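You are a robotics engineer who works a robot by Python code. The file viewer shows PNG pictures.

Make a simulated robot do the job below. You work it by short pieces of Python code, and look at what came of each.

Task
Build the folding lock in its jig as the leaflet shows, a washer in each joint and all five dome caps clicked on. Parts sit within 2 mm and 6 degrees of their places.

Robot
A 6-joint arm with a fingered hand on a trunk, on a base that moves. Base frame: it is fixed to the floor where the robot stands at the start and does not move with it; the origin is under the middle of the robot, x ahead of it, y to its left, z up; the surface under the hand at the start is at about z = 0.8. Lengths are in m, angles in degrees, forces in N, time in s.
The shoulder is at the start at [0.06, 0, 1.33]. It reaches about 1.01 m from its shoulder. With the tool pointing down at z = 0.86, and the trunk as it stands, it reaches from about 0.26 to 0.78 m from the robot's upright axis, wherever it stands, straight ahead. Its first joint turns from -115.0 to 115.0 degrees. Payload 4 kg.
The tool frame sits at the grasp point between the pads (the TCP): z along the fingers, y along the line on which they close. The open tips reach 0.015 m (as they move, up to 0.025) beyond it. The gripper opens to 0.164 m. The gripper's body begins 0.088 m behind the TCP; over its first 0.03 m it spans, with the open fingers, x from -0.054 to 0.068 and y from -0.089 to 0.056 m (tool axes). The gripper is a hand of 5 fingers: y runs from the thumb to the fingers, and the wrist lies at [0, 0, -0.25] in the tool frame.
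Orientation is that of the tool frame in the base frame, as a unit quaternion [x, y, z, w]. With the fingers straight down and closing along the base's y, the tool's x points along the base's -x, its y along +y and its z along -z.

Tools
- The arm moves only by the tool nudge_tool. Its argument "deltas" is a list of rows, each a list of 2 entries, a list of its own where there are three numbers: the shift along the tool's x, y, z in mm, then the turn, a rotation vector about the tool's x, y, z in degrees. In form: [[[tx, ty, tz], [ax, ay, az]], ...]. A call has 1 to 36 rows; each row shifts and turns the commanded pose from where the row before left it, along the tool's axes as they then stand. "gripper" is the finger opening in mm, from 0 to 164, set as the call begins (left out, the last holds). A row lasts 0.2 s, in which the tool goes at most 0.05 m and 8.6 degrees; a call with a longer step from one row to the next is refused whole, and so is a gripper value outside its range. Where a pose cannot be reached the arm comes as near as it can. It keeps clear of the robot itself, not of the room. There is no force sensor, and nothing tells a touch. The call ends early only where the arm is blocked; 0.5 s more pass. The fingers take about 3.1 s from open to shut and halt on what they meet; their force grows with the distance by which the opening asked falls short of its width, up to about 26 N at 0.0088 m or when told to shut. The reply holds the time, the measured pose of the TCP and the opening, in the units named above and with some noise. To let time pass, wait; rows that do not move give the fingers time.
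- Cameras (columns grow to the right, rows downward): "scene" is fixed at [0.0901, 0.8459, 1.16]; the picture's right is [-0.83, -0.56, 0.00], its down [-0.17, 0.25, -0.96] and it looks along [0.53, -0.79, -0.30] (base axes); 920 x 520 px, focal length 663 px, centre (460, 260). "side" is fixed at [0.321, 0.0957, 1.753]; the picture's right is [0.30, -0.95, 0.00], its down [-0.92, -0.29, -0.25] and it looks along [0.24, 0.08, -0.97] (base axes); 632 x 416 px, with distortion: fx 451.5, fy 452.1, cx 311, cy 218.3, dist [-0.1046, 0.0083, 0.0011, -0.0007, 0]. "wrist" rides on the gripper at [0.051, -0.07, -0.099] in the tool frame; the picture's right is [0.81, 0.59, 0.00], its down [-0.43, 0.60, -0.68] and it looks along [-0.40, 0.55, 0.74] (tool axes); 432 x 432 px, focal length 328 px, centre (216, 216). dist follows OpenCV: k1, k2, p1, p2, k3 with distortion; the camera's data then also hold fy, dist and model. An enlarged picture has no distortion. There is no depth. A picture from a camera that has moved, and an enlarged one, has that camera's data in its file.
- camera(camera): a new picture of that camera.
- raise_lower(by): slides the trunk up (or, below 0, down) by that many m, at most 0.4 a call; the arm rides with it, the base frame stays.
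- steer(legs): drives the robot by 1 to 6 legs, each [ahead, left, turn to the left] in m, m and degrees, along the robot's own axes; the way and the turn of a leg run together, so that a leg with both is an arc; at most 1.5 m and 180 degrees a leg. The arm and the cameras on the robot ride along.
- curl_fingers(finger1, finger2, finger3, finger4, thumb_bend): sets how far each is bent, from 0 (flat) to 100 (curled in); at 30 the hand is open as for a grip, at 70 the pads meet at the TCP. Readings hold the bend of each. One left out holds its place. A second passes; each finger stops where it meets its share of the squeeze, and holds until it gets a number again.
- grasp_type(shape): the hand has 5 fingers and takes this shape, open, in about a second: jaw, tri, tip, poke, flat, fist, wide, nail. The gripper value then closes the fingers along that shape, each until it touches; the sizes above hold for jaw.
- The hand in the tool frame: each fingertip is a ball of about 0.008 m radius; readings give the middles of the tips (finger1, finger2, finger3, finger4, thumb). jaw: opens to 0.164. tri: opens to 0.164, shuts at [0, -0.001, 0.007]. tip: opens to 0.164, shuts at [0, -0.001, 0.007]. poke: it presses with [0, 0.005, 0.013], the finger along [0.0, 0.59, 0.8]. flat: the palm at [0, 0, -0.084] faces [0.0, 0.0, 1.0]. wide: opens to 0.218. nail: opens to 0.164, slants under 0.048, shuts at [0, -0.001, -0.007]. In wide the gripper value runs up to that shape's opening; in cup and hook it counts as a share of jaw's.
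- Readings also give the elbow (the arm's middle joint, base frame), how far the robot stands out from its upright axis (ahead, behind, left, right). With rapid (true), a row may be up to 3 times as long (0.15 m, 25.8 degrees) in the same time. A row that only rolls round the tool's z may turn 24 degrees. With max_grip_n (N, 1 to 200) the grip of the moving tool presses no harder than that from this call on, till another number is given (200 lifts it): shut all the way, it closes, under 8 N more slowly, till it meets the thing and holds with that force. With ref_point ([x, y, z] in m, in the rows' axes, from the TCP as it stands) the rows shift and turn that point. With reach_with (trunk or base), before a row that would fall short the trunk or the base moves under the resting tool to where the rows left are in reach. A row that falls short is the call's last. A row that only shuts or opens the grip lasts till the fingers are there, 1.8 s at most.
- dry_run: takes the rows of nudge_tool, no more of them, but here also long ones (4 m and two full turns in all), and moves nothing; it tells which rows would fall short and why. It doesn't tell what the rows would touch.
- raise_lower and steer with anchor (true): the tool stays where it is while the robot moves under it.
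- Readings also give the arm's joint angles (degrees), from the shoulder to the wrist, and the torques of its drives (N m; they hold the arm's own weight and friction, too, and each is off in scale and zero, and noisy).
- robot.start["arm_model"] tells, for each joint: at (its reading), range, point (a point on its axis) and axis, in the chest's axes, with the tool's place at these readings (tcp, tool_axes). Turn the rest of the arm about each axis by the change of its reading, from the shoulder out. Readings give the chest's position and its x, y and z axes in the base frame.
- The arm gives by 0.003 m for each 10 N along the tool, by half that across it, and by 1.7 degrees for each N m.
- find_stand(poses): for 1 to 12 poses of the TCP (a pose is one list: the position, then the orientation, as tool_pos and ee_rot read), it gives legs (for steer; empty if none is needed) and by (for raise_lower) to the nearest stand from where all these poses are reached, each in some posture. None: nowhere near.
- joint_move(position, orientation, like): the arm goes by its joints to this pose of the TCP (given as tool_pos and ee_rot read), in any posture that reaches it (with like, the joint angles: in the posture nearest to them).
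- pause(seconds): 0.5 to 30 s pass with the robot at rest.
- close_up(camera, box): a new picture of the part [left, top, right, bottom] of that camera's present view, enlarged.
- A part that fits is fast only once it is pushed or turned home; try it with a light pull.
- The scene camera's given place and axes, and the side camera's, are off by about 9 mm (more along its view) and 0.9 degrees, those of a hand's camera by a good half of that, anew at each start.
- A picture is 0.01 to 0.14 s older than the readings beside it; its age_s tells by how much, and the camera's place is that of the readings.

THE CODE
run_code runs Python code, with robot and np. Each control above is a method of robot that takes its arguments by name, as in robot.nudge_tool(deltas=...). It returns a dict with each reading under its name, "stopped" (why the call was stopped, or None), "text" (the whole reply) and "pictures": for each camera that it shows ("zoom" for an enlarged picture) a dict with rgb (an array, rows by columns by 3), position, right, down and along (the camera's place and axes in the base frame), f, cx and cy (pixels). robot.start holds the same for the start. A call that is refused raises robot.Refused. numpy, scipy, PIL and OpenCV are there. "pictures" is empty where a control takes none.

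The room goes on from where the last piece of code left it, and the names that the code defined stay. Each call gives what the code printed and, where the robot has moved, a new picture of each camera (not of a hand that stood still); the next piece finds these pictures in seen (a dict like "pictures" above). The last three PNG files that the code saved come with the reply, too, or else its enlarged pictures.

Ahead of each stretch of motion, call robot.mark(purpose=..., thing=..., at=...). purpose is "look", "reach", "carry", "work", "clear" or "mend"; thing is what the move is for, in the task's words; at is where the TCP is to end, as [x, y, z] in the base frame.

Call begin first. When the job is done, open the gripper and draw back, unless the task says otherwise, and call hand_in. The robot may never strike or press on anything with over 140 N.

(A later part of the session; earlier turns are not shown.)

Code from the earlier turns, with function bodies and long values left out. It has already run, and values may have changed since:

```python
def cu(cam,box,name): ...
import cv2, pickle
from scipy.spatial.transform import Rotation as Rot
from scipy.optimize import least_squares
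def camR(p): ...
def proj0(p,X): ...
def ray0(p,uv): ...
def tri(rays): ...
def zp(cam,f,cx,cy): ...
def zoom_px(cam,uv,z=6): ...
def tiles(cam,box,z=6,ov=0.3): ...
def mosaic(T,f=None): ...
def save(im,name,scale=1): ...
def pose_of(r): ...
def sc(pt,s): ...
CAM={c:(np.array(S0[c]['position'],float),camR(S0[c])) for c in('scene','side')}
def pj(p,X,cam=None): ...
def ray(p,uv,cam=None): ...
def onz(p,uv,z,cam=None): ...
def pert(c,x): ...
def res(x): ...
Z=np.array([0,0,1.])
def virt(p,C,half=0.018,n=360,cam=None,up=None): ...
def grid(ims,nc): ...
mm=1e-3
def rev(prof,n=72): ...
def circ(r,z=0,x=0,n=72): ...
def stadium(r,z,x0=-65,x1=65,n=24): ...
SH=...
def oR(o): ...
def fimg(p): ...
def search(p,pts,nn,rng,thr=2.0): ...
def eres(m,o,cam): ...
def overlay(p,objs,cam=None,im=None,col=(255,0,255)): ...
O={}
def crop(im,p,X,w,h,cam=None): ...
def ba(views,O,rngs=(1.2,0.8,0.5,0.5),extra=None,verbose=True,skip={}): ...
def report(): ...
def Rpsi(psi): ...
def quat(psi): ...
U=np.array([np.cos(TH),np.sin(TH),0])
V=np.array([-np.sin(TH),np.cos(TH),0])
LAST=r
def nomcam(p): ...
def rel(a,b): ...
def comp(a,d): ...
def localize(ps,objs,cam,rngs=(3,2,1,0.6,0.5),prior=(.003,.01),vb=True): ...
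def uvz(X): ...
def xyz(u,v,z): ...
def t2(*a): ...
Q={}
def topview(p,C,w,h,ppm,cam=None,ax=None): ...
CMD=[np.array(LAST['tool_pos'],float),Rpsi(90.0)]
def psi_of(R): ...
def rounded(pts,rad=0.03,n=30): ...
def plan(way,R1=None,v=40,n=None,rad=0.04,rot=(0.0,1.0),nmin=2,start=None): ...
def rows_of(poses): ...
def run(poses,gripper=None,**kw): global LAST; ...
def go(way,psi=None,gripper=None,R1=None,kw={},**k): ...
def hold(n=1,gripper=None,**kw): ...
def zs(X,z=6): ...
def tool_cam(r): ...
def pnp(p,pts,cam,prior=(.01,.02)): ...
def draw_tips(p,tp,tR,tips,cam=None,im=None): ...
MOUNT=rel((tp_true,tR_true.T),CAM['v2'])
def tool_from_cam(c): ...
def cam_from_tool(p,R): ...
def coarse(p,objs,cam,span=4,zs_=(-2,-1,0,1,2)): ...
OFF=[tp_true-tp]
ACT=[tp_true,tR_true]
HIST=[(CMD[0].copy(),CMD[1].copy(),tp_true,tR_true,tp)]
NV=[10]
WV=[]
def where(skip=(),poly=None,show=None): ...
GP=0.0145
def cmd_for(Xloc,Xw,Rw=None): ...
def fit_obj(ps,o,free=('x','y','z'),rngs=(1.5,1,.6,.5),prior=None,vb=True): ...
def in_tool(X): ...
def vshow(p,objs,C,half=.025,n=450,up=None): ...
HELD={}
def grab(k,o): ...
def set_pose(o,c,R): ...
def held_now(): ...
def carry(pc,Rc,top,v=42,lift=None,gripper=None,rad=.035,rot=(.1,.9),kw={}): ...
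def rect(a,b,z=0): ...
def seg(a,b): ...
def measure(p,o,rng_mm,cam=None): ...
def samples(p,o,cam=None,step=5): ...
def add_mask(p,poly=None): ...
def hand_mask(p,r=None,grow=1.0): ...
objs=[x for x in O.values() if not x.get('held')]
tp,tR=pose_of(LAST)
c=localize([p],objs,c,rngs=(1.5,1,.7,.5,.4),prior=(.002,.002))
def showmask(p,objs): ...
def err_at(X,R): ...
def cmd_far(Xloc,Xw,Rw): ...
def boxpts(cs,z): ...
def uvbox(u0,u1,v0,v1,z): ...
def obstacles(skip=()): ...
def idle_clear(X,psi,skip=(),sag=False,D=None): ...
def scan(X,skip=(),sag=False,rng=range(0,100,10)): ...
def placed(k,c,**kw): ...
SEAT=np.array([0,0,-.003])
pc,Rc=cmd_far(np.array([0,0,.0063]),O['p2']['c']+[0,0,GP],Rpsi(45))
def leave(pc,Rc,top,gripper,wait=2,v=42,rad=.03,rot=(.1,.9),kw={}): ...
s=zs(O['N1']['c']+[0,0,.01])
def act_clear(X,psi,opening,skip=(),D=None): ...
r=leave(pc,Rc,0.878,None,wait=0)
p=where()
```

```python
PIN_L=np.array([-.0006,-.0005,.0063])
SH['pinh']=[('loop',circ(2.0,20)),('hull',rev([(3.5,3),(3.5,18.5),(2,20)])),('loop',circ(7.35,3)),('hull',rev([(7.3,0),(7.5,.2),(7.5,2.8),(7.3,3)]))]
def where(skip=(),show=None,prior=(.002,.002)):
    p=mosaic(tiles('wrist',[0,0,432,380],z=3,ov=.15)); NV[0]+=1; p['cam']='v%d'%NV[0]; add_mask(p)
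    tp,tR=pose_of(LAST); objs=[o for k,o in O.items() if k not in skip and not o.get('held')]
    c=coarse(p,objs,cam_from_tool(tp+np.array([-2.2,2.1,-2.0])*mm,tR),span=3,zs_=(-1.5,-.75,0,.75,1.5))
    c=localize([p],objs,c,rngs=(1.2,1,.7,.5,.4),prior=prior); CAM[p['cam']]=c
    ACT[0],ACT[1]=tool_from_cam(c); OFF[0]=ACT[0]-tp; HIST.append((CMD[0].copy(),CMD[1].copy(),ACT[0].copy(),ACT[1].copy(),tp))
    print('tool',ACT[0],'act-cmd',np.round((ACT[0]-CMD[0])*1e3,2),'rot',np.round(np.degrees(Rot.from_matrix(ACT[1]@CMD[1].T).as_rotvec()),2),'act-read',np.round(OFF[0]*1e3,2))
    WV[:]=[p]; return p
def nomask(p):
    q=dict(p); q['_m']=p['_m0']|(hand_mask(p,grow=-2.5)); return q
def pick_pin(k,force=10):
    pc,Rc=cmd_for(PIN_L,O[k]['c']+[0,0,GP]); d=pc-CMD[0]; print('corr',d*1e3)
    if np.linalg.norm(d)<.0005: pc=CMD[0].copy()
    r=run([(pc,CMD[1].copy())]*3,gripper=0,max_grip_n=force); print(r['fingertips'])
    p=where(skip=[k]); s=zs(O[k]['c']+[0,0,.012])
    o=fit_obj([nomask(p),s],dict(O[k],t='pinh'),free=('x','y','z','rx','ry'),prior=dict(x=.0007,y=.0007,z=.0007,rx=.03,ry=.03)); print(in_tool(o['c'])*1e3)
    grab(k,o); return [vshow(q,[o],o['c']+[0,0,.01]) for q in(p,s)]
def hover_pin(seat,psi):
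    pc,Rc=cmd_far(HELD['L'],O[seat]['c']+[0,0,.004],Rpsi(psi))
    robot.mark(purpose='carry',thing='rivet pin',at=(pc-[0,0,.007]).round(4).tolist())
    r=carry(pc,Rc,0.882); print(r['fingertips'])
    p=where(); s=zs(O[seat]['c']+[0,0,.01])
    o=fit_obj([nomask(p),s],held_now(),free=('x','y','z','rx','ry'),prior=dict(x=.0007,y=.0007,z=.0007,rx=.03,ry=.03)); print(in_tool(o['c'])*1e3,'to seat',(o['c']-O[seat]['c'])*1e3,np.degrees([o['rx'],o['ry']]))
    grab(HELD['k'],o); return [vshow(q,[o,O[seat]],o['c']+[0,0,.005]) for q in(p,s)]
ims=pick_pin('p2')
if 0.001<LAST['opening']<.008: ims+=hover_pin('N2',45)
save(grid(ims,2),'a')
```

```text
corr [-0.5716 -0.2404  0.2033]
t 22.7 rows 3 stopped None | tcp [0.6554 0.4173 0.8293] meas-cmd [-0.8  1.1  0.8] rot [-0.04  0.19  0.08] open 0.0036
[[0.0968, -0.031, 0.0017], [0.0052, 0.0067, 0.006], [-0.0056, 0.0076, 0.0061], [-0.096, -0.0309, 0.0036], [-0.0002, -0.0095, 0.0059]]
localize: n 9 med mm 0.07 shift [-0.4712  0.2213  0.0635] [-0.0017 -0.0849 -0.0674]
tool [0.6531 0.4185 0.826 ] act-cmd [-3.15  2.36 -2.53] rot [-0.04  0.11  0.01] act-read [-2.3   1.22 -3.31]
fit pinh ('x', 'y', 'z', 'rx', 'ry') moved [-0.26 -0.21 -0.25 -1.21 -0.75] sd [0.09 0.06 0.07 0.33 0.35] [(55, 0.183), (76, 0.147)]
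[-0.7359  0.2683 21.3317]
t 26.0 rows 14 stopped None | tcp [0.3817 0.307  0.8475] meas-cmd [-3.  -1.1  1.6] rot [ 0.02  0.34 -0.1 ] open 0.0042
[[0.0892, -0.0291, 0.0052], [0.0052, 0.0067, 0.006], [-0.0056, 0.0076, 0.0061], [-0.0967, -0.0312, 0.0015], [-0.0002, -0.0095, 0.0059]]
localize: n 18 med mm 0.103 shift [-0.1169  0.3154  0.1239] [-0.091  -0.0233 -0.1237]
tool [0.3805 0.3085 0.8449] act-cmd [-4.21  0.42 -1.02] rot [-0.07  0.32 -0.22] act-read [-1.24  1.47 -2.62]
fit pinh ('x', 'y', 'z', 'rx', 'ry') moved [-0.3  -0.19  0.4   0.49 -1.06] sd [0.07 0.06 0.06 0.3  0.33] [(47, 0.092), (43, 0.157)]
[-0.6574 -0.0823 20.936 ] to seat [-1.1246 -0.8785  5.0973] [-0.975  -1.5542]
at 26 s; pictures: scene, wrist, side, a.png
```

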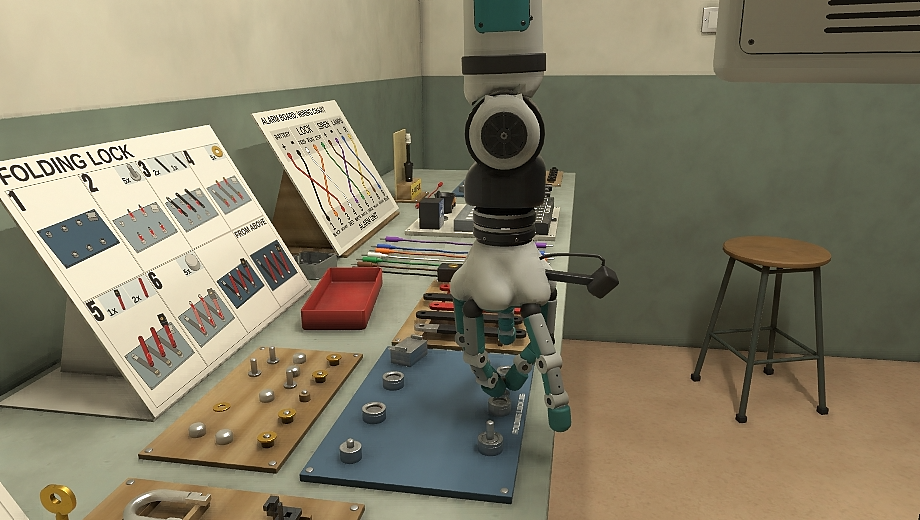

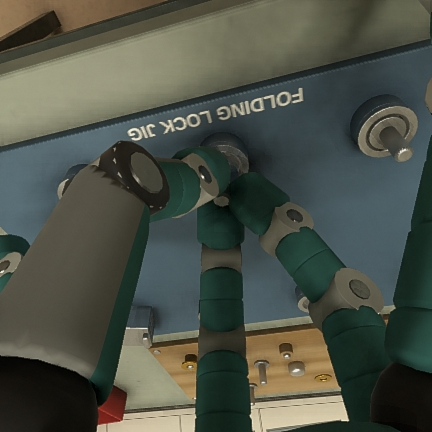

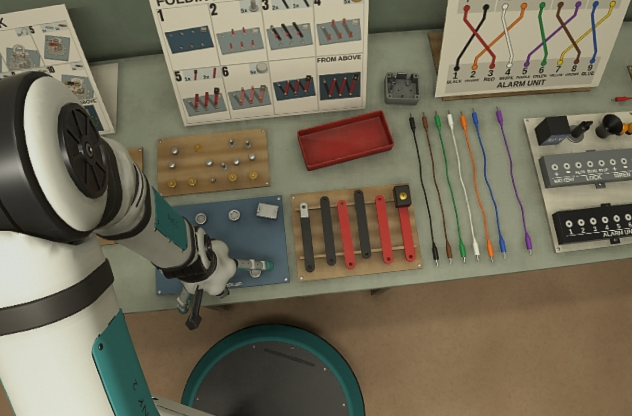

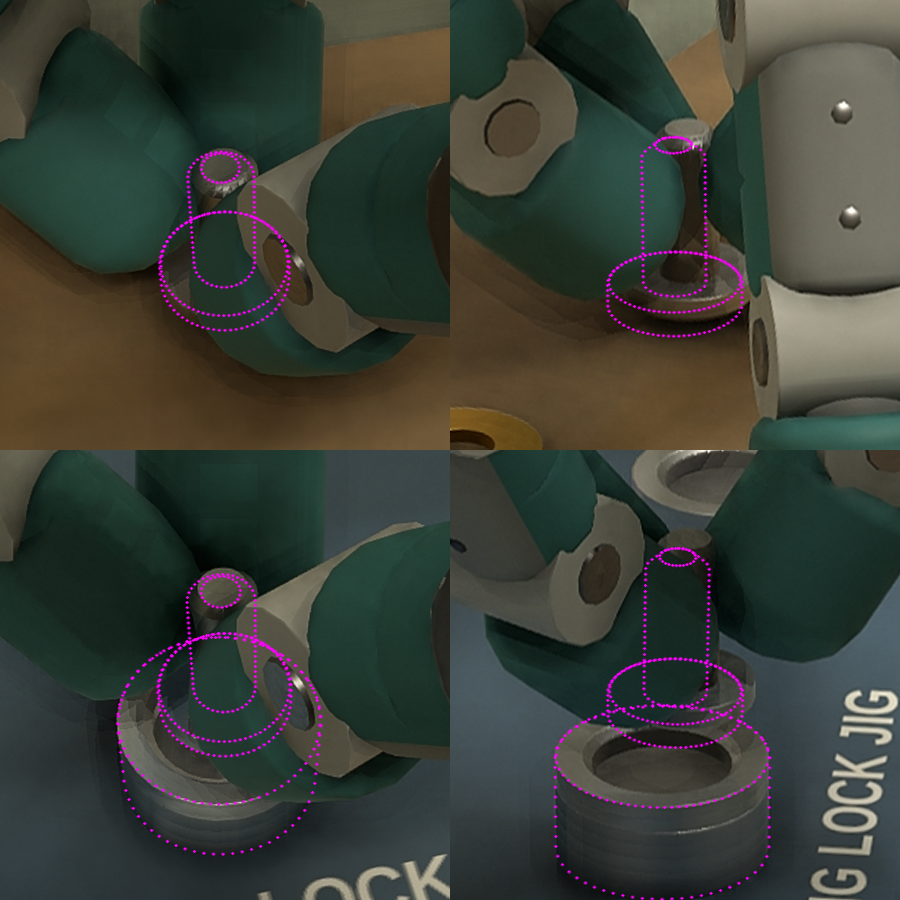

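```python
p=WV[0]; s=zs(O['N2']['c']+[0,0,.01]); s1=zs(O['N1']['c']+[0,0,.01])
def bright(im,g=0.6):
    im=im['rgb'] if isinstance(im,dict) else im
    return (255*(im/255.)**g).astype(np.uint8)
def wz(X,z=6):
    q=zoom_px('wrist',pj(dict(f=328.4,cx=216,cy=216),X,CAM[WV[0]['cam']])[0],z); q['cam']=WV[0]['cam']; add_mask(q); return q
w1_=wz(O['N1']['c']+[0,0,.008],5); w2_=wz(O['N2']['c']+[0,0,.015],5)
C1=O['N1']['c']+[0,0,.008]; C2=O['N2']['c']+[0,0,.014]
vs=[virt(w1_,C1,.0175,525),virt(s1,C1,.0175,525),virt(w2_,C2,.0175,525),virt(s,C2,.0175,525)]
save(grid([bright(v) for v in vs],2),'a')
```

```text
at 26 s; pictures: a.png
```

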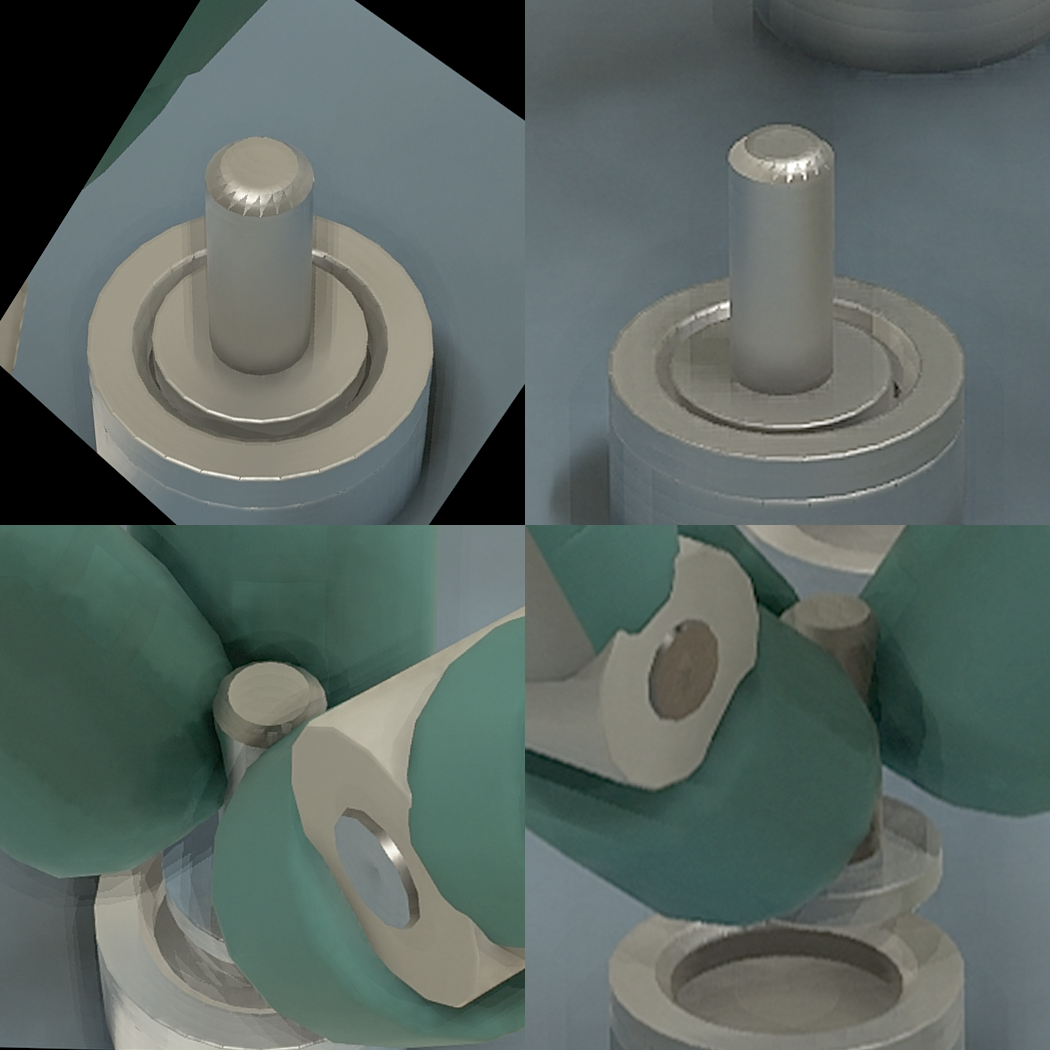

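```python
SH['shank']=[('loop',circ(2.5,20)),('hull',rev([(3.5,9),(3.5,18.5),(2.5,20)]))]
SH['pin']=[('hull',rev([(3.5,3),(3.5,18.5),(2.5,20)])),('hull',rev([(7.3,0),(7.45,.2),(7.45,2.8),(7.3,3)]))]
SH['pinh']=[('loop',circ(2.5,20)),('hull',rev([(3.5,3),(3.5,18.5),(2.5,20)])),('loop',circ(7.35,3)),('hull',rev([(7.3,0),(7.45,.2),(7.45,2.8),(7.3,3)]))]
def vtri(*a):
    X,e=tri([ray(v,uv,v['camv']) for v,uv in a]); return X,round(e[0]*1e3,2)
top,e=vtri((vs[2],(268,165)),(vs[3],(306,86))); print('top',(top-O['N2']['c'])*1e3,e,in_tool(top)*1e3)
t1,e=vtri((vs[0],(260,167)),(vs[1],(259,144))); print('p1 top',(t1-O['N1']['c'])*1e3,e)
def coarse_obj(ps,o,span=(2,2,2),step=.3):
    data=[]
    for p in ps:
        im=cv2.GaussianBlur(fimg(p),(0,0),1.3); gx=cv2.Sobel(im,-1,1,0)/8; gy=cv2.Sobel(im,-1,0,1)/8; m=cv2.dilate(p['_m'].astype(np.uint8),np.ones((7,7)))>0; gx[m]=0;gy[m]=0
        L,q,n=samples(p,o); data.append((p,gx,gy,L@oR(o).T+o['c'],n))
    best=(-1,None); ax=[np.arange(-s_,s_+.01,step) if s_ else [0] for s_ in span]
    for dz in ax[2]:
        for dx in ax[0]:
            for dy in ax[1]:
                d=np.array([dx,dy,dz])*mm; s=0
                for p,gx,gy,X,N in data:
                    q=np.clip(pj(p,X+d),0,[gx.shape[1]-1,gx.shape[0]-1]).astype(int)
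                    s+=np.minimum(np.linalg.norm(gx[q[:,1],q[:,0]]*N[:,:1]+gy[q[:,1],q[:,0]]*N[:,1:],axis=1),5).mean()
                if s>best[0]: best=(s,d)
    return dict(o,c=o['c']+best[1])
def fit_pin(w,s,o):
    o=coarse_obj([nomask(w),s],dict(o,t='pinh',rx=0,ry=0)); 
    return fit_obj([nomask(w),s],o,free=('x','y','z','rx','ry'),rngs=(.6,.5,.4,.3),prior=dict(x=.001,y=.001,z=.001,rx=.03,ry=.03))
o=fit_pin(w2_,s,O['p2']); print('auto top',(o['c']+oR(o)[:,2]*.02-O['N2']['c'])*1e3,'foot',(o['c']-O['N2']['c'])*1e3,in_tool(o['c'])*1e3)
save(grid([overlay(v,[o],cam=v['camv'],im=bright(v)) for v in vs[2:]],2),'a')
```

```text
top [-2.8024 -0.8529 27.5163] 0.02 [ 0.492  -1.3169 -1.4823]
p1 top [ 0.0466  0.2723 17.2433] 0.07
fit pinh ('x', 'y', 'z', 'rx', 'ry') moved [ 0.15 -0.25  0.35 -0.21 -0.6 ] sd [0.06 0.06 0.05 0.2  0.25] [(67, 0.071), (70, 0.096)]
auto top [-2.8872 -0.9574 27.3449] foot [-2.6766 -1.0304  7.3462] [ 0.3213 -1.2984 18.6883]
at 26 s; pictures: a.png
```

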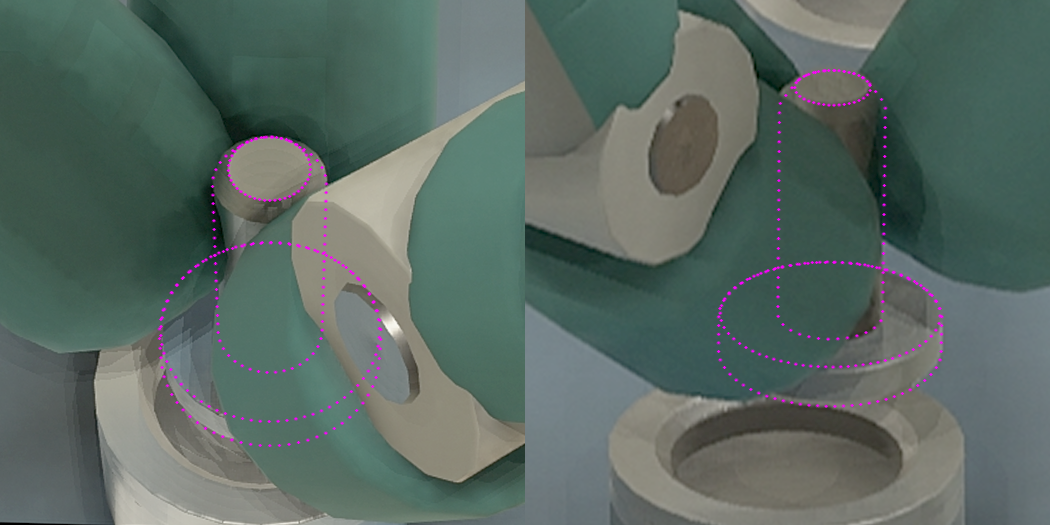

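```python
grab('p2',o)
def seat_pin(seat,dz=-.0022):
    k=HELD['k']; pc,Rc=cmd_for(HELD['L'],O[seat]['c']+[0,0,dz]); h=CMD[0][2]-pc[2]
    r=go([pc+[0,0,h*.6],pc],n=4,rad=.002)
    s=zs(O[seat]['c']+[0,0,.01]); a=bright(virt(s,O[seat]['c']+[0,0,.006],.02,400))
    robot.mark(purpose='clear',thing='rivet pin',at=CMD[0].round(4).tolist())
    r=hold(1,gripper=18,max_grip_n=200); placed(k,O[seat]['c']+SEAT,t='shank')
    s=zs(O[seat]['c']+[0,0,.01]); v=virt(s,O[seat]['c']+[0,0,.006],.02,400)
    return [a,overlay(v,[O[k]],cam=v['camv'],im=bright(v))]
ims=seat_pin('N2'); save(grid(ims,2),'a')
```

```text
t 26.9 rows 4 stopped None | tcp [0.386  0.3077 0.8385] meas-cmd [-1.3 -1.4  2.1] rot [-0.28  0.21 -0.31] open 0.0043
t 28.4 rows 1 stopped None | tcp [0.3862 0.3077 0.8387] meas-cmd [-1.1 -1.4  2.3] rot [-0.17  0.17 -0.31] open 0.0175
at 28 s; pictures: scene, wrist, side, a.png
```

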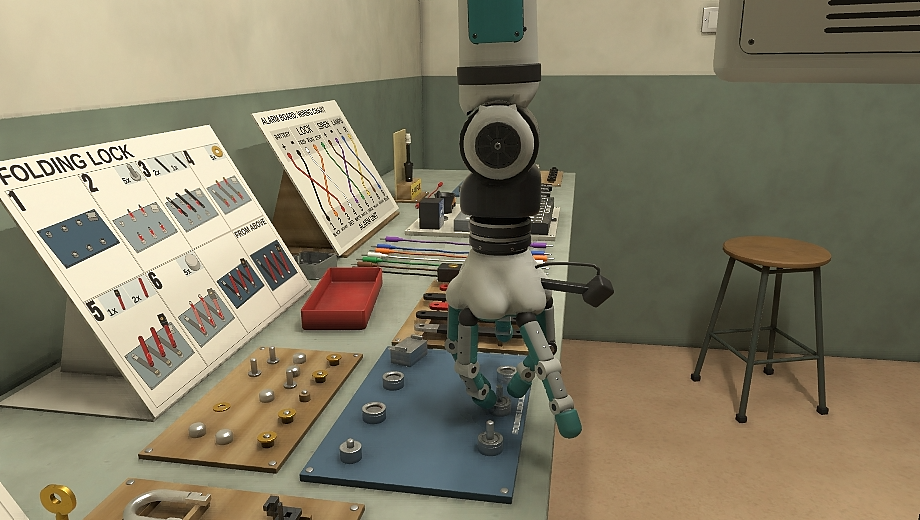

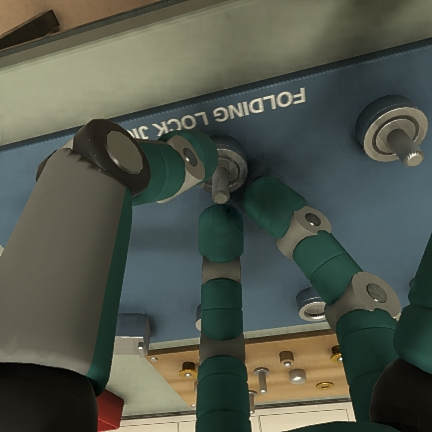

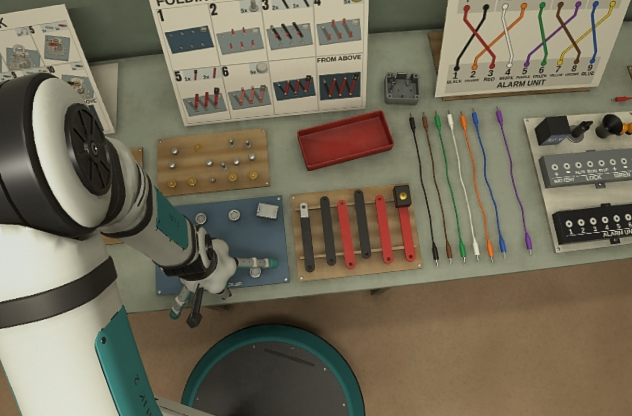

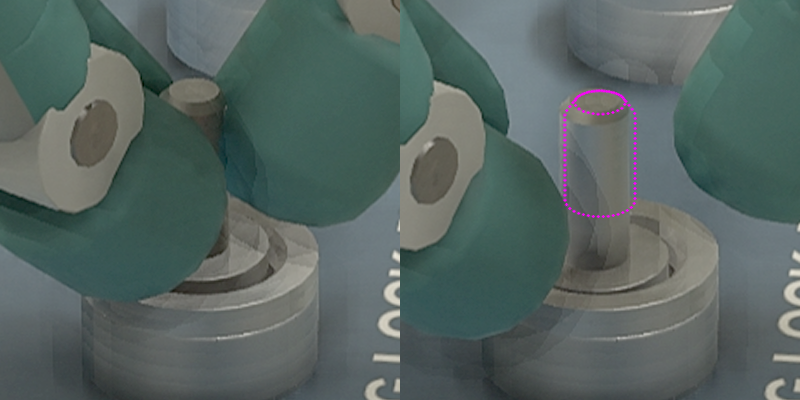

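```python
GP=.0150; PIN_L=np.array([0,-.0006,.0063])
def reach_pin(k,psi,name,op=None):
    pc,Rc=cmd_far(PIN_L,O[k]['c']+[0,0,GP],Rpsi(psi))
    robot.mark(purpose='reach',thing=name,at=pc.round(4).tolist())
    r=leave(pc,Rc,0.878,op,wait=0); p=where(); print('pin in tool',in_tool(O[k]['c']+[0,0,GP])*1e3)
def pick_pin(k,**kw):
    pc,Rc=cmd_for(PIN_L,O[k]['c']+[0,0,GP]); d=pc-CMD[0]; print('corr',d*1e3)
    if np.linalg.norm(d)<.0005: pc=CMD[0].copy()
    r=run([(pc,CMD[1].copy())]*3,**kw); print(r['fingertips'])
    p=where(skip=[k]); s=zs(O[k]['c']+[0,0,.012]); w=wz(O[k]['c']+[0,0,.012])
    o=fit_pin(w,s,dict(O[k],c=O[k]['c']+[0,0,.001])); print(in_tool(o['c'])*1e3,(o['c']-O[k]['c'])*1e3)
    grab(k,o); return [bshow(q,[o],o['c']+[0,0,.01]) for q in(w,s)]
def bshow(p,objs,C,half=.02,n=450):
    v=virt(p,C,half,n); return overlay(v,objs,cam=v['camv'],im=bright(v))
def hover_pin(seat,psi):
    pc,Rc=cmd_far(HELD['L'],O[seat]['c']+[0,0,.004],Rpsi(psi))
    robot.mark(purpose='carry',thing='rivet pin',at=(pc-[0,0,.007]).round(4).tolist())
    r=carry(pc,Rc,0.882); print(r['fingertips'])
    p=where(); s=zs(O[seat]['c']+[0,0,.01]); w=wz(O[seat]['c']+[0,0,.012])
    o=fit_pin(w,s,held_now()); print(in_tool(o['c'])*1e3,'to seat',(o['c']-O[seat]['c'])*1e3,np.degrees([o['rx'],o['ry']]))
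    grab(HELD['k'],o); return [bshow(q,[o,O[seat]],o['c']+[0,0,.007]) for q in(w,s)]
reach_pin('p3',45,'third rivet pin')
assert np.linalg.norm(in_tool(O['p3']['c']+[0,0,GP])-PIN_L)<.003
ims=pick_pin('p3',gripper=2)
if 0.001<LAST['opening']<.008: ims+=hover_pin('N3',45)
save(grid(ims,2),'a')
```

```text
t 31.7 rows 14 stopped None | tcp [0.67   0.3859 0.8292] meas-cmd [-2.5  0.5  0.3] rot [-0.    0.1   0.14] open 0.0175
localize: n 10 med mm 0.064 shift [ 0.1549  0.0187 -0.1937] [-0.0558 -0.027   0.1085]
tool [0.6686 0.3879 0.827 ] act-cmd [-3.89  2.5  -1.83] rot [-0.06  0.07  0.25] act-read [-1.43  1.98 -2.17]
pin in tool [-0.7399  0.3318  7.1196]
corr [ 1.182   0.1387 -0.8192]
t 32.8 rows 3 stopped None | tcp [0.6721 0.3846 0.8283] meas-cmd [-1.5 -0.9  0.3] rot [-0.    0.1   0.14] open 0.0
[[0.1086, -0.0346, -0.0074], [0.0048, 0.0074, 0.0086], [-0.0052, 0.006, 0.0084], [-0.1078, -0.0346, -0.0065], [0.0001, -0.0086, 0.006]]
localize: n 9 med mm 0.07 shift [-0.1216 -0.0888  0.2686] [-0.0603 -0.0375  0.1024]
tool [0.6696 0.3877 0.8259] act-cmd [-4.03  2.13 -2.18] rot [-0.07  0.06  0.25] act-read [-2.48  3.05 -2.44]
fit pinh ('x', 'y', 'z', 'rx', 'ry') moved [ 0.01 -0.07  0.07 -0.15 -1.36] sd [0.08 0.05 0.05 0.22 0.32] [(54, 0.083), (69, 0.153)]
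[-0.5077 -2.4807 21.8753] [-1.0924 -2.0716 -0.9287]
at 33 s; pictures: scene, wrist, side, a.png
```

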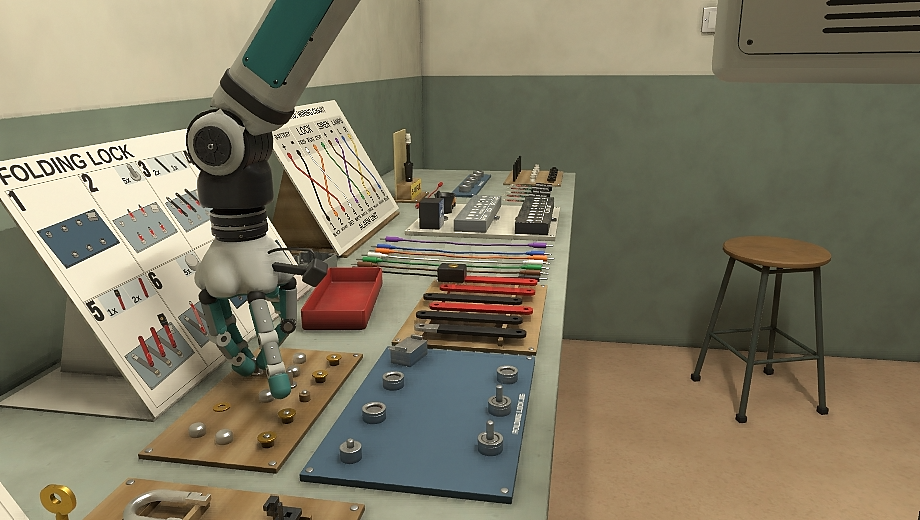

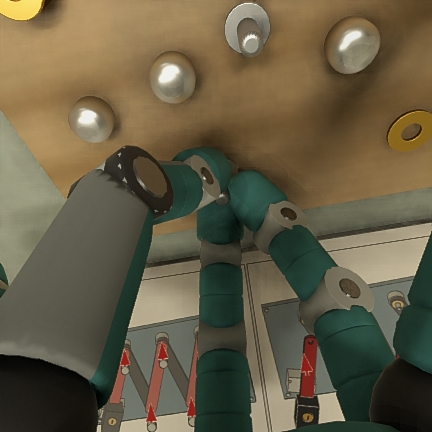

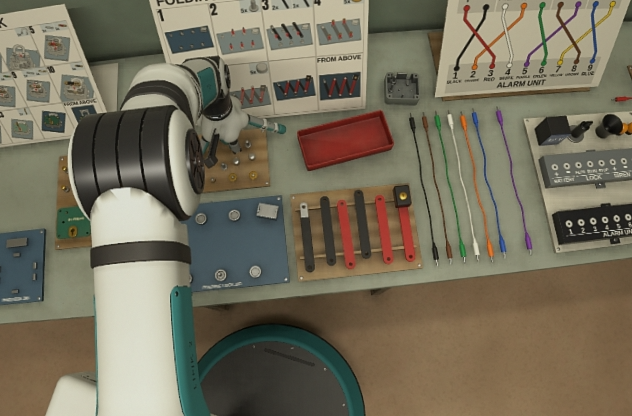

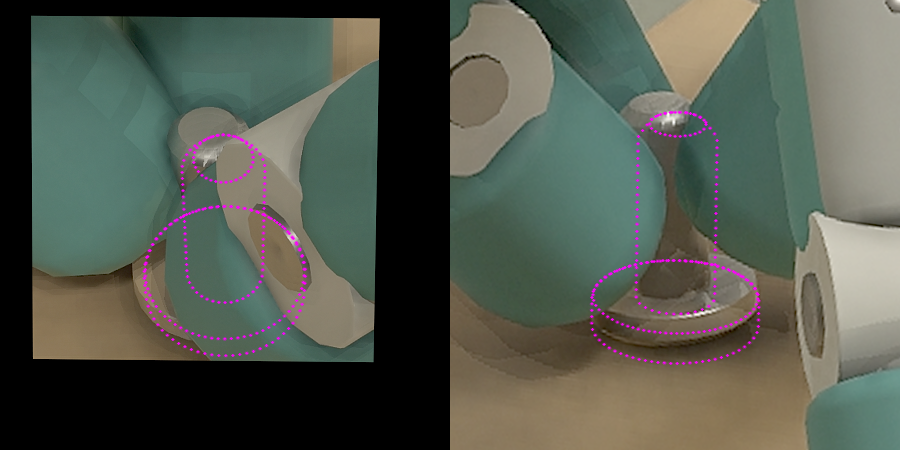

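```python
SH['pintop']=[('loop',circ(2.5,20)),('hull',rev([(3.5,18.4),(3.5,18.5),(2.5,20)]))]
SH['pinhead']=[('loop',circ(7.35,3)),('hull',rev([(7.3,0),(7.45,.2),(7.45,2.8),(7.3,3)]))]
def colmask(p):
    fimg(p); q=dict(p); q['_m']=p.get('_m0',p['_m']); return q
def fit_pin(w,s,o):
    top=o['c']+oR(o)[:,2]*.02; t=dict(o,t='pintop',rx=0,ry=0,c=top-.02*Z)
    t=coarse_obj([colmask(w),s],t,span=(2.1,2.1,2.1)); t=fit_obj([colmask(w),s],t,rngs=(.4,.3),vb=False); top=t['c']+.02*Z
    h=coarse_obj([nomask(w),s],dict(t,t='pinhead'),span=(3,3,0),step=.15); ax=top-h['c']; ax/=np.linalg.norm(ax)
    o=dict(o,t='pinh',c=top-.02*ax,rx=-ax[1],ry=ax[0])
    return fit_obj([colmask(w),s],o,free=('x','y','z','rx','ry'),rngs=(.35,.3),prior=dict(x=.0003,y=.0003,z=.0003,rx=.015,ry=.015))
k='p3'; C=np.r_[O[k]['c'][:2],.8049]+[.001,.002,0]; s=zs(C+[0,0,.012]); w=wz(C+[0,0,.012])
o=fit_pin(w,s,dict(O[k],c=C+[0,0,.001],rx=0,ry=0)); print(in_tool(o['c'])*1e3,np.degrees([o['rx'],o['ry']])); grab(k,o)
ims=[bshow(q,[o],o['c']+[0,0,.01]) for q in(w,s)]
if abs(in_tool(o['c'])[2]-.02)<.002: ims+=hover_pin('N3',45)
save(grid(ims,2),'a')
```

```text
fit pinh ('x', 'y', 'z', 'rx', 'ry') moved [ 0.05 -0.07  0.07 -0.38  0.15] sd [0.09 0.05 0.06 0.21 0.32] [(72, 0.108), (53, 0.198)]
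[ 0.8666 -2.5281 21.0839] [-2.5043  8.6414]
t 36.0 rows 14 stopped None | tcp [0.4138 0.2423 0.8459] meas-cmd [-2.6 -0.6  0.8] rot [-0.09  0.19 -0.07] open 0.0032
[[0.0883, -0.0291, 0.0052], [0.005, 0.0072, 0.0071], [-0.0057, 0.0077, 0.0071], [-0.1001, -0.0313, -0.0007], [-0.0008, -0.0077, 0.0046]]
localize: n 18 med mm 0.137 shift [ 0.2546 -0.8262 -0.3339] [0.1518 0.033  0.1282]
tool [0.4124 0.245  0.8436] act-cmd [-4.06  2.17 -1.58] rot [0.06 0.22 0.06] act-read [-1.44  2.73 -2.34]
fit pinh ('x', 'y', 'z', 'rx', 'ry') moved [-0.   -0.05  0.09 -0.28 -0.32] sd [0.07 0.05 0.05 0.21 0.26] [(62, 0.058), (36, 0.123)]
[ 0.8395 -0.4523 19.3615] to seat [1.4811 2.9796 5.3658] [1.4183 7.3435]
at 36 s; pictures: scene, wrist, side, a.png
```

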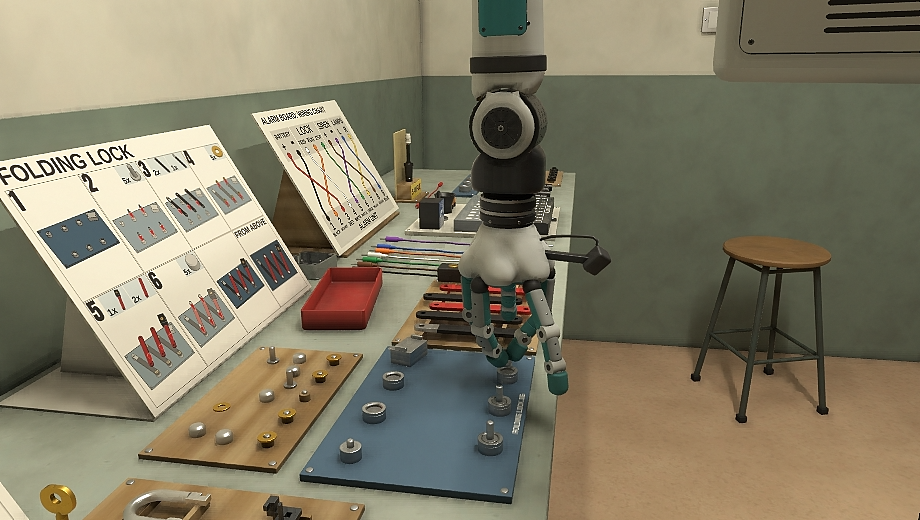

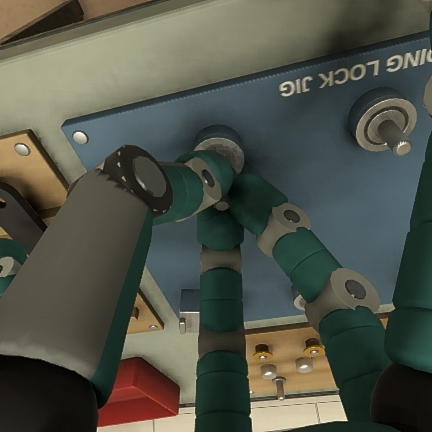

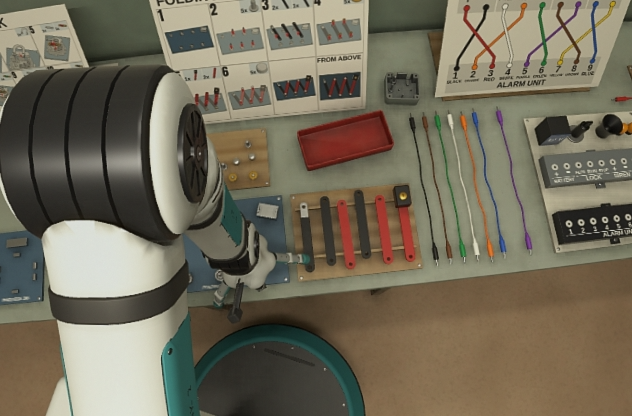

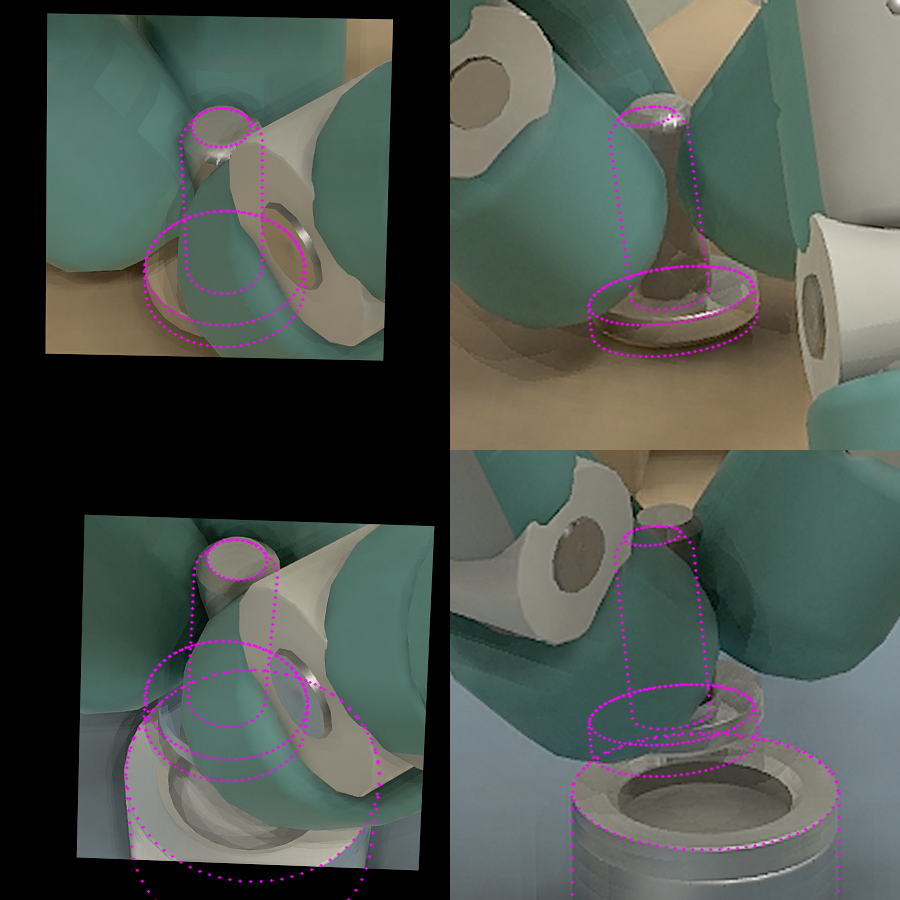

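```python
def rawp(p):
    fimg(p); q=dict(p); q['_m']=np.zeros(p['_m'].shape,bool); return q
s=zs(O['N3']['c']+[0,0,.01]); w=wz(O['N3']['c']+[0,0,.014],5)
C=O['p3']['c']+[0,0,.007]; top,e=vtri((virt(w,C,.02,450),(238,109)),(virt(s,C,.02,450),(215,66))); print('click top',(top-O['N3']['c'])*1e3,e)
def fit_pin(w,s,o,top=None):
    if top is None:
        top=o['c']+oR(o)[:,2]*.02; t=dict(o,t='pintop',rx=0,ry=0,c=top-.02*Z)
        t=coarse_obj([rawp(w),rawp(s)],t,span=(2.4,2.4,2.4)); t=fit_obj([rawp(w),rawp(s)],t,rngs=(.4,.3),vb=False); top=t['c']+.02*Z
    t=dict(o,t='pinhead',rx=0,ry=0,c=top-.02*Z)
    h=coarse_obj([nomask(w),s],t,span=(2.4,2.4,0),step=.15); ax=top-h['c']; ax/=np.linalg.norm(ax)
    return dict(o,t='pinh',c=top-.02*ax,rx=-ax[1],ry=ax[0])
o=fit_pin(w,s,O['p3']); print('auto top',(o['c']+oR(o)[:,2]*.02-O['N3']['c'])*1e3,'foot',(o['c']-O['N3']['c'])*1e3,np.degrees([o['rx'],o['ry']]),in_tool(o['c'])*1e3)
save(grid([bshow(q,ob,o['c']+[0,0,.007],n=520) for ob in([o,O['N3']],[]) for q in(w,s)],2),'a')
```

```text
click top [ 2.7875  2.1448 27.0961] 0.21
auto top [ 2.5513  2.126  27.2885] foot [1.2094 3.4678 7.3788] [3.85 3.85] [ 1.3772 -0.2927 17.3491]
at 36 s; pictures: a.png
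```

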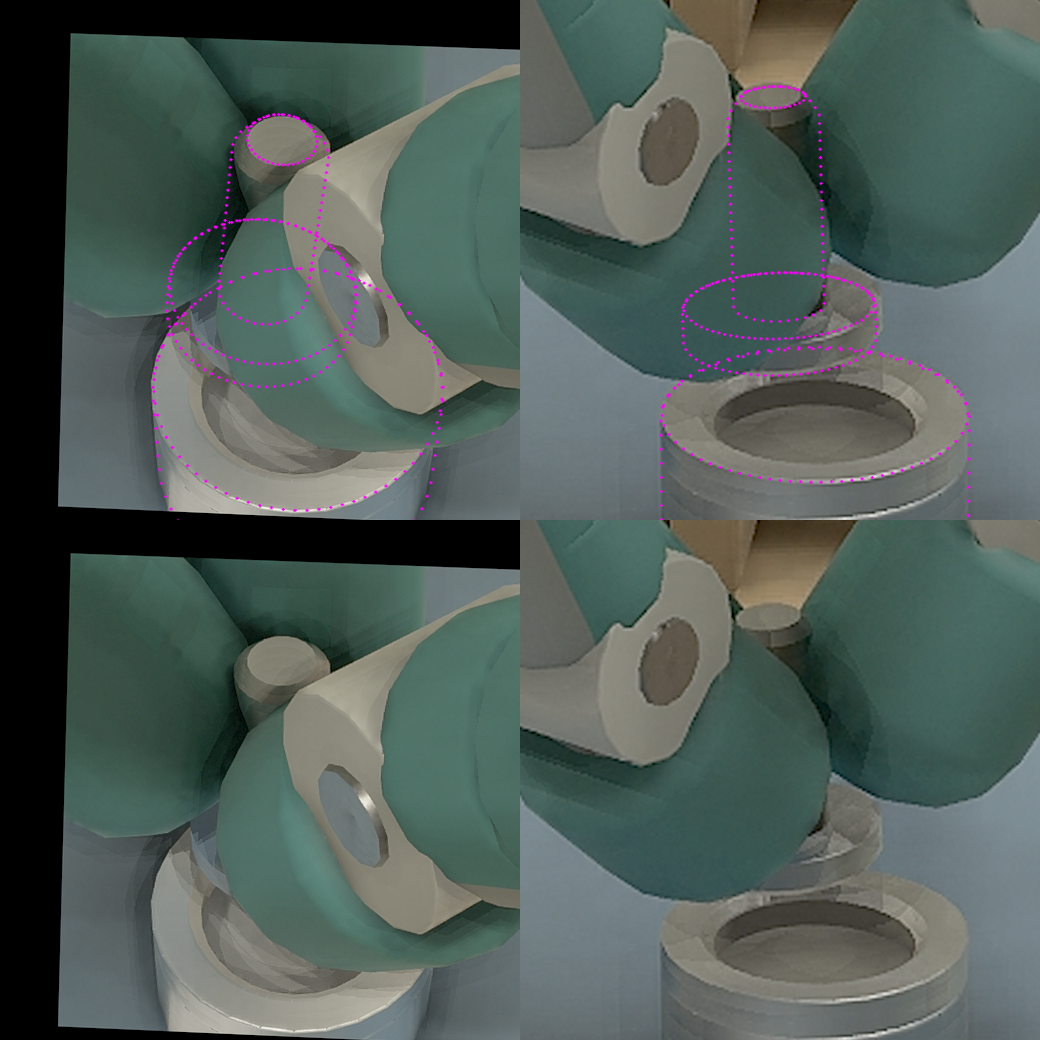

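```python
def foot_from_rims(o,vw,xl,vs_,xr):
    top=o['c']+oR(o)[:,2]*.02
    def mk(x):
        ax=np.r_[x,np.sqrt(1-x@x)]; return dict(o,c=top-.02*ax,rx=-ax[1],ry=ax[0])
    def f(x):
        q=mk(x); X=SH['pinhead'][1][1]@oR(q).T+q['c']
        return [pj(vw,X,vw['camv'])[:,0].min()-xl,pj(vs_,X,vs_['camv'])[:,0].max()-xr]
    return mk(least_squares(f,[0.,0.],diff_step=1e-3,x_scale=.01).x)
C=o['c']+[0,0,.007]; o2=foot_from_rims(o,virt(w,C,.02,520),191,virt(s,C,.02,520),362)
print('foot',(o2['c']-O['N3']['c'])*1e3,np.degrees([o2['rx'],o2['ry']]),in_tool(o2['c'])*1e3)
grab('p3',o2)
ims=[bshow(q,[o2],C,n=400) for q in(w,s)]
ims+=seat_pin('N3',dz=-.0015); save(grid(ims,2),'a')
```

```text
foot [1.7821 1.4785 7.3138] [-1.8548  2.2036] [-0.4308 -1.3011 17.411 ]
t 37.1 rows 4 stopped None | tcp [0.4118 0.241  0.8379] meas-cmd [-2.8 -0.4  1.6] rot [-0.09  0.19  0.08] open 0.0032
t 38.6 rows 1 stopped None | tcp [0.4118 0.2409 0.838 ] meas-cmd [-2.8 -0.5  1.7] rot [-0.09  0.19  0.08] open 0.0184
at 39 s; pictures: scene, wrist, side, a.png
```

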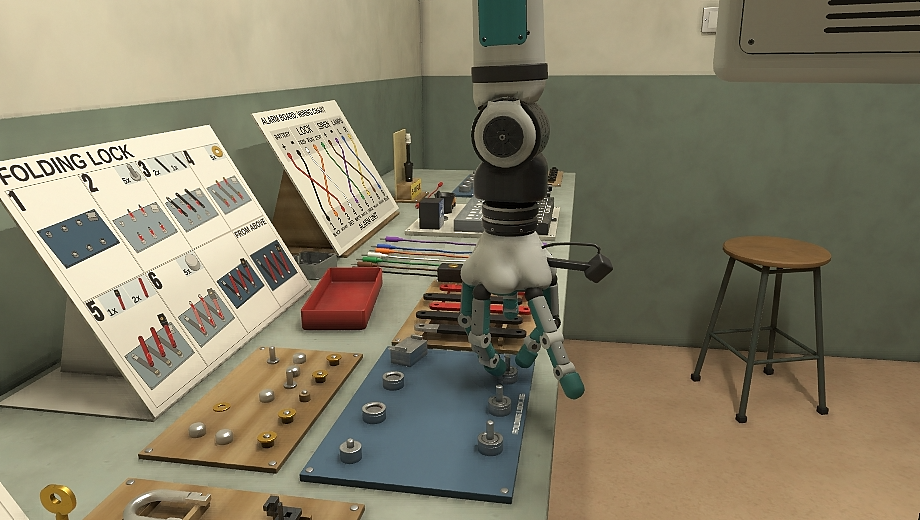

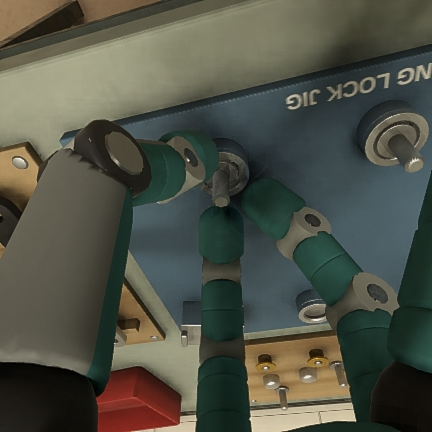

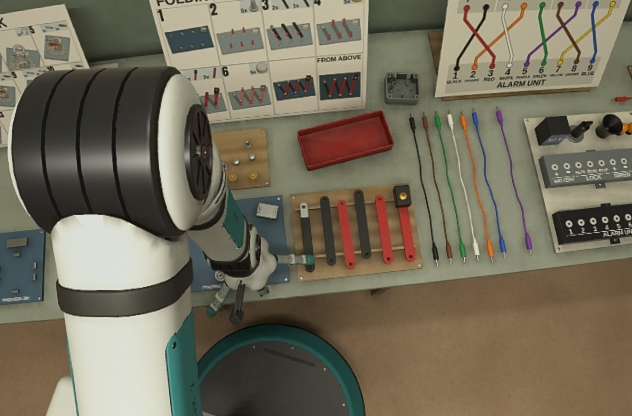

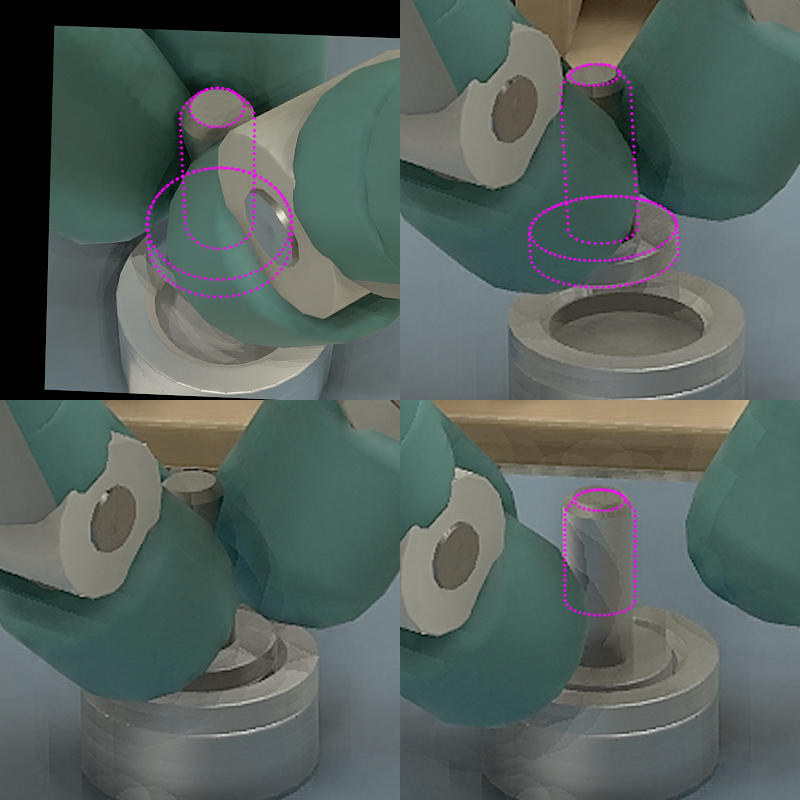

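```python
O['post0']=dict(t='peg',c=(O['w2']['c']+O['w3']['c'])/2,g='wp'); SH['peg']=[('hull',rev([(6,-8),(6,-.2)])),('hull',rev([(3,0),(3,2),(2,3)]))]
for k,sk in(('p4',[]),('p5',['p4'])):
    X=O[k]['c']+[0,0,.0213]; D=obstacles([k]+sk)
    print(k,{a:(idle_clear(X,a,sag=True,D=D),act_clear(X,a,16,D=D)) for a in range(-10,110,5)})
for k in('F1','F2'): print(k,scan(O[k]['c']+[0,0,.016],[k],True,range(0,100,5)))
```

```text
p4 {-10: ((15, 'w5'), (9, 'c5')), -5: ((11, 'w5'), (8, 'c5')), 0: ((9, 'w5'), (7, 'c5')), 5: ((9, 'w5'), (6, 'c5')), 10: ((11, 'w5'), (5, 'c5')), 15: ((4, 'c3'), (4, 'c5')), 20: ((-1, 'c3'), (3, 'c5')), 25: ((-4, 'c3'), (3, 'c5')), 30: ((-3, 'tray'), (3, 'c5')), 35: ((-4, 'tray'), (2, 'c5')), 40: ((-6, 'tray'), (3, 'c5')), 45: ((-7, 'tray'), (3, 'c5')), 50: ((-1, 'tray'), (3, 'c5')), 55: ((4, 'w3'), (4, 'c5')), 60: ((-2, 'w3'), (4, 'c5')), 65: ((-4, 'w3'), (5, 'c5')), 70: ((-4, 'w3'), (6, 'c5')), 75: ((-3, 'w3'), (7, 'c5')), 80: ((-4, 'leaflet'), (9, 'c5')), 85: ((-8, 'leaflet'), (10, 'c5')), 90: ((-8, 'leaflet'), (11, 'c5')), 95: ((-7, 'leaflet'), (12, 'c5')), 100: ((-4, 'leaflet'), (14, 'c5')), 105: ((0, 'leaflet'), (15, 'c5'))}
p5 {-10: ((-1, 'cradle'), (0, 'c4')), -5: ((6, 'c2'), (1, 'c4')), 0: ((6, 'c2'), (1, 'c4')), 5: ((9, 'w4'), (2, 'c4')), 10: ((6, 'w4'), (2, 'c4')), 15: ((5, 'w4'), (3, 'c4')), 20: ((1, 'w2'), (4, 'c4')), 25: ((-1, 'w2'), (5, 'w3')), 30: ((-1, 'w2'), (4, 'w3')), 35: ((2, 'w2'), (3, 'w3')), 40: ((7, 'w2'), (2, 'w3')), 45: ((12, 'w2'), (2, 'w3')), 50: ((12, 'c5'), (1, 'w3')), 55: ((11, 'c5'), (1, 'w3')), 60: ((10, 'F1'), (1, 'w3')), 65: ((5, 'F1'), (2, 'w3')), 70: ((4, 'F1'), (2, 'w3')), 75: ((6, 'F1'), (3, 'w3')), 80: ((10, 'F1'), (3, 'w3')), 85: ((17, 'F1'), (4, 'w3')), 90: ((9, 'F2'), (5, 'w3')), 95: ((3, 'F2'), (4, 'c4')),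 100: ((-2, 'F2'), (3, 'c4')), 105: ((-3, 'F2'), (3, 'c4'))}
F1 {0: (5, 'A'), 5: (4, 'A'), 10: (5, 'A'), 15: (8, 'A'), 20: (12, 'A'), 25: (11, 'F2'), 30: (7, 'F2'), 35: (4, 'F2'), 40: (3, 'F2'), 45: (3, 'F2'), 50: (6, 'F2'), 55: (9, 'F2'), 60: (14, 'F2'), 65: (19, 'F2'), 70: (12, 'p1'), 75: (5, 'p1'), 80: (3, 'p1'), 85: (8, 'p1'), 90: (9, 'w3'), 95: (9, 'w3')}
F2 {0: (4, 'F1'), 5: (3, 'F1'), 10: (4, 'F1'), 15: (6, 'F1'), 20: (3, 'cradle'), 25: (-4, 'cradle'), 30: (-8, 'cradle'), 35: (-9, 'cradle'), 40: (-9, 'cradle'), 45: (-9, 'cradle'), 50: (-4, 'cradle'), 55: (3, 'cradle'), 60: (10, 'cradle'), 65: (16, 'cradle'), 70: (12, 'p2'), 75: (5, 'p2'), 80: (3, 'p2'), 85: (8, 'p2'), 90: (10, 'w4'), 95: (6, 'w4')}
at 39 s; pictures: none, as the robot has not moved
```

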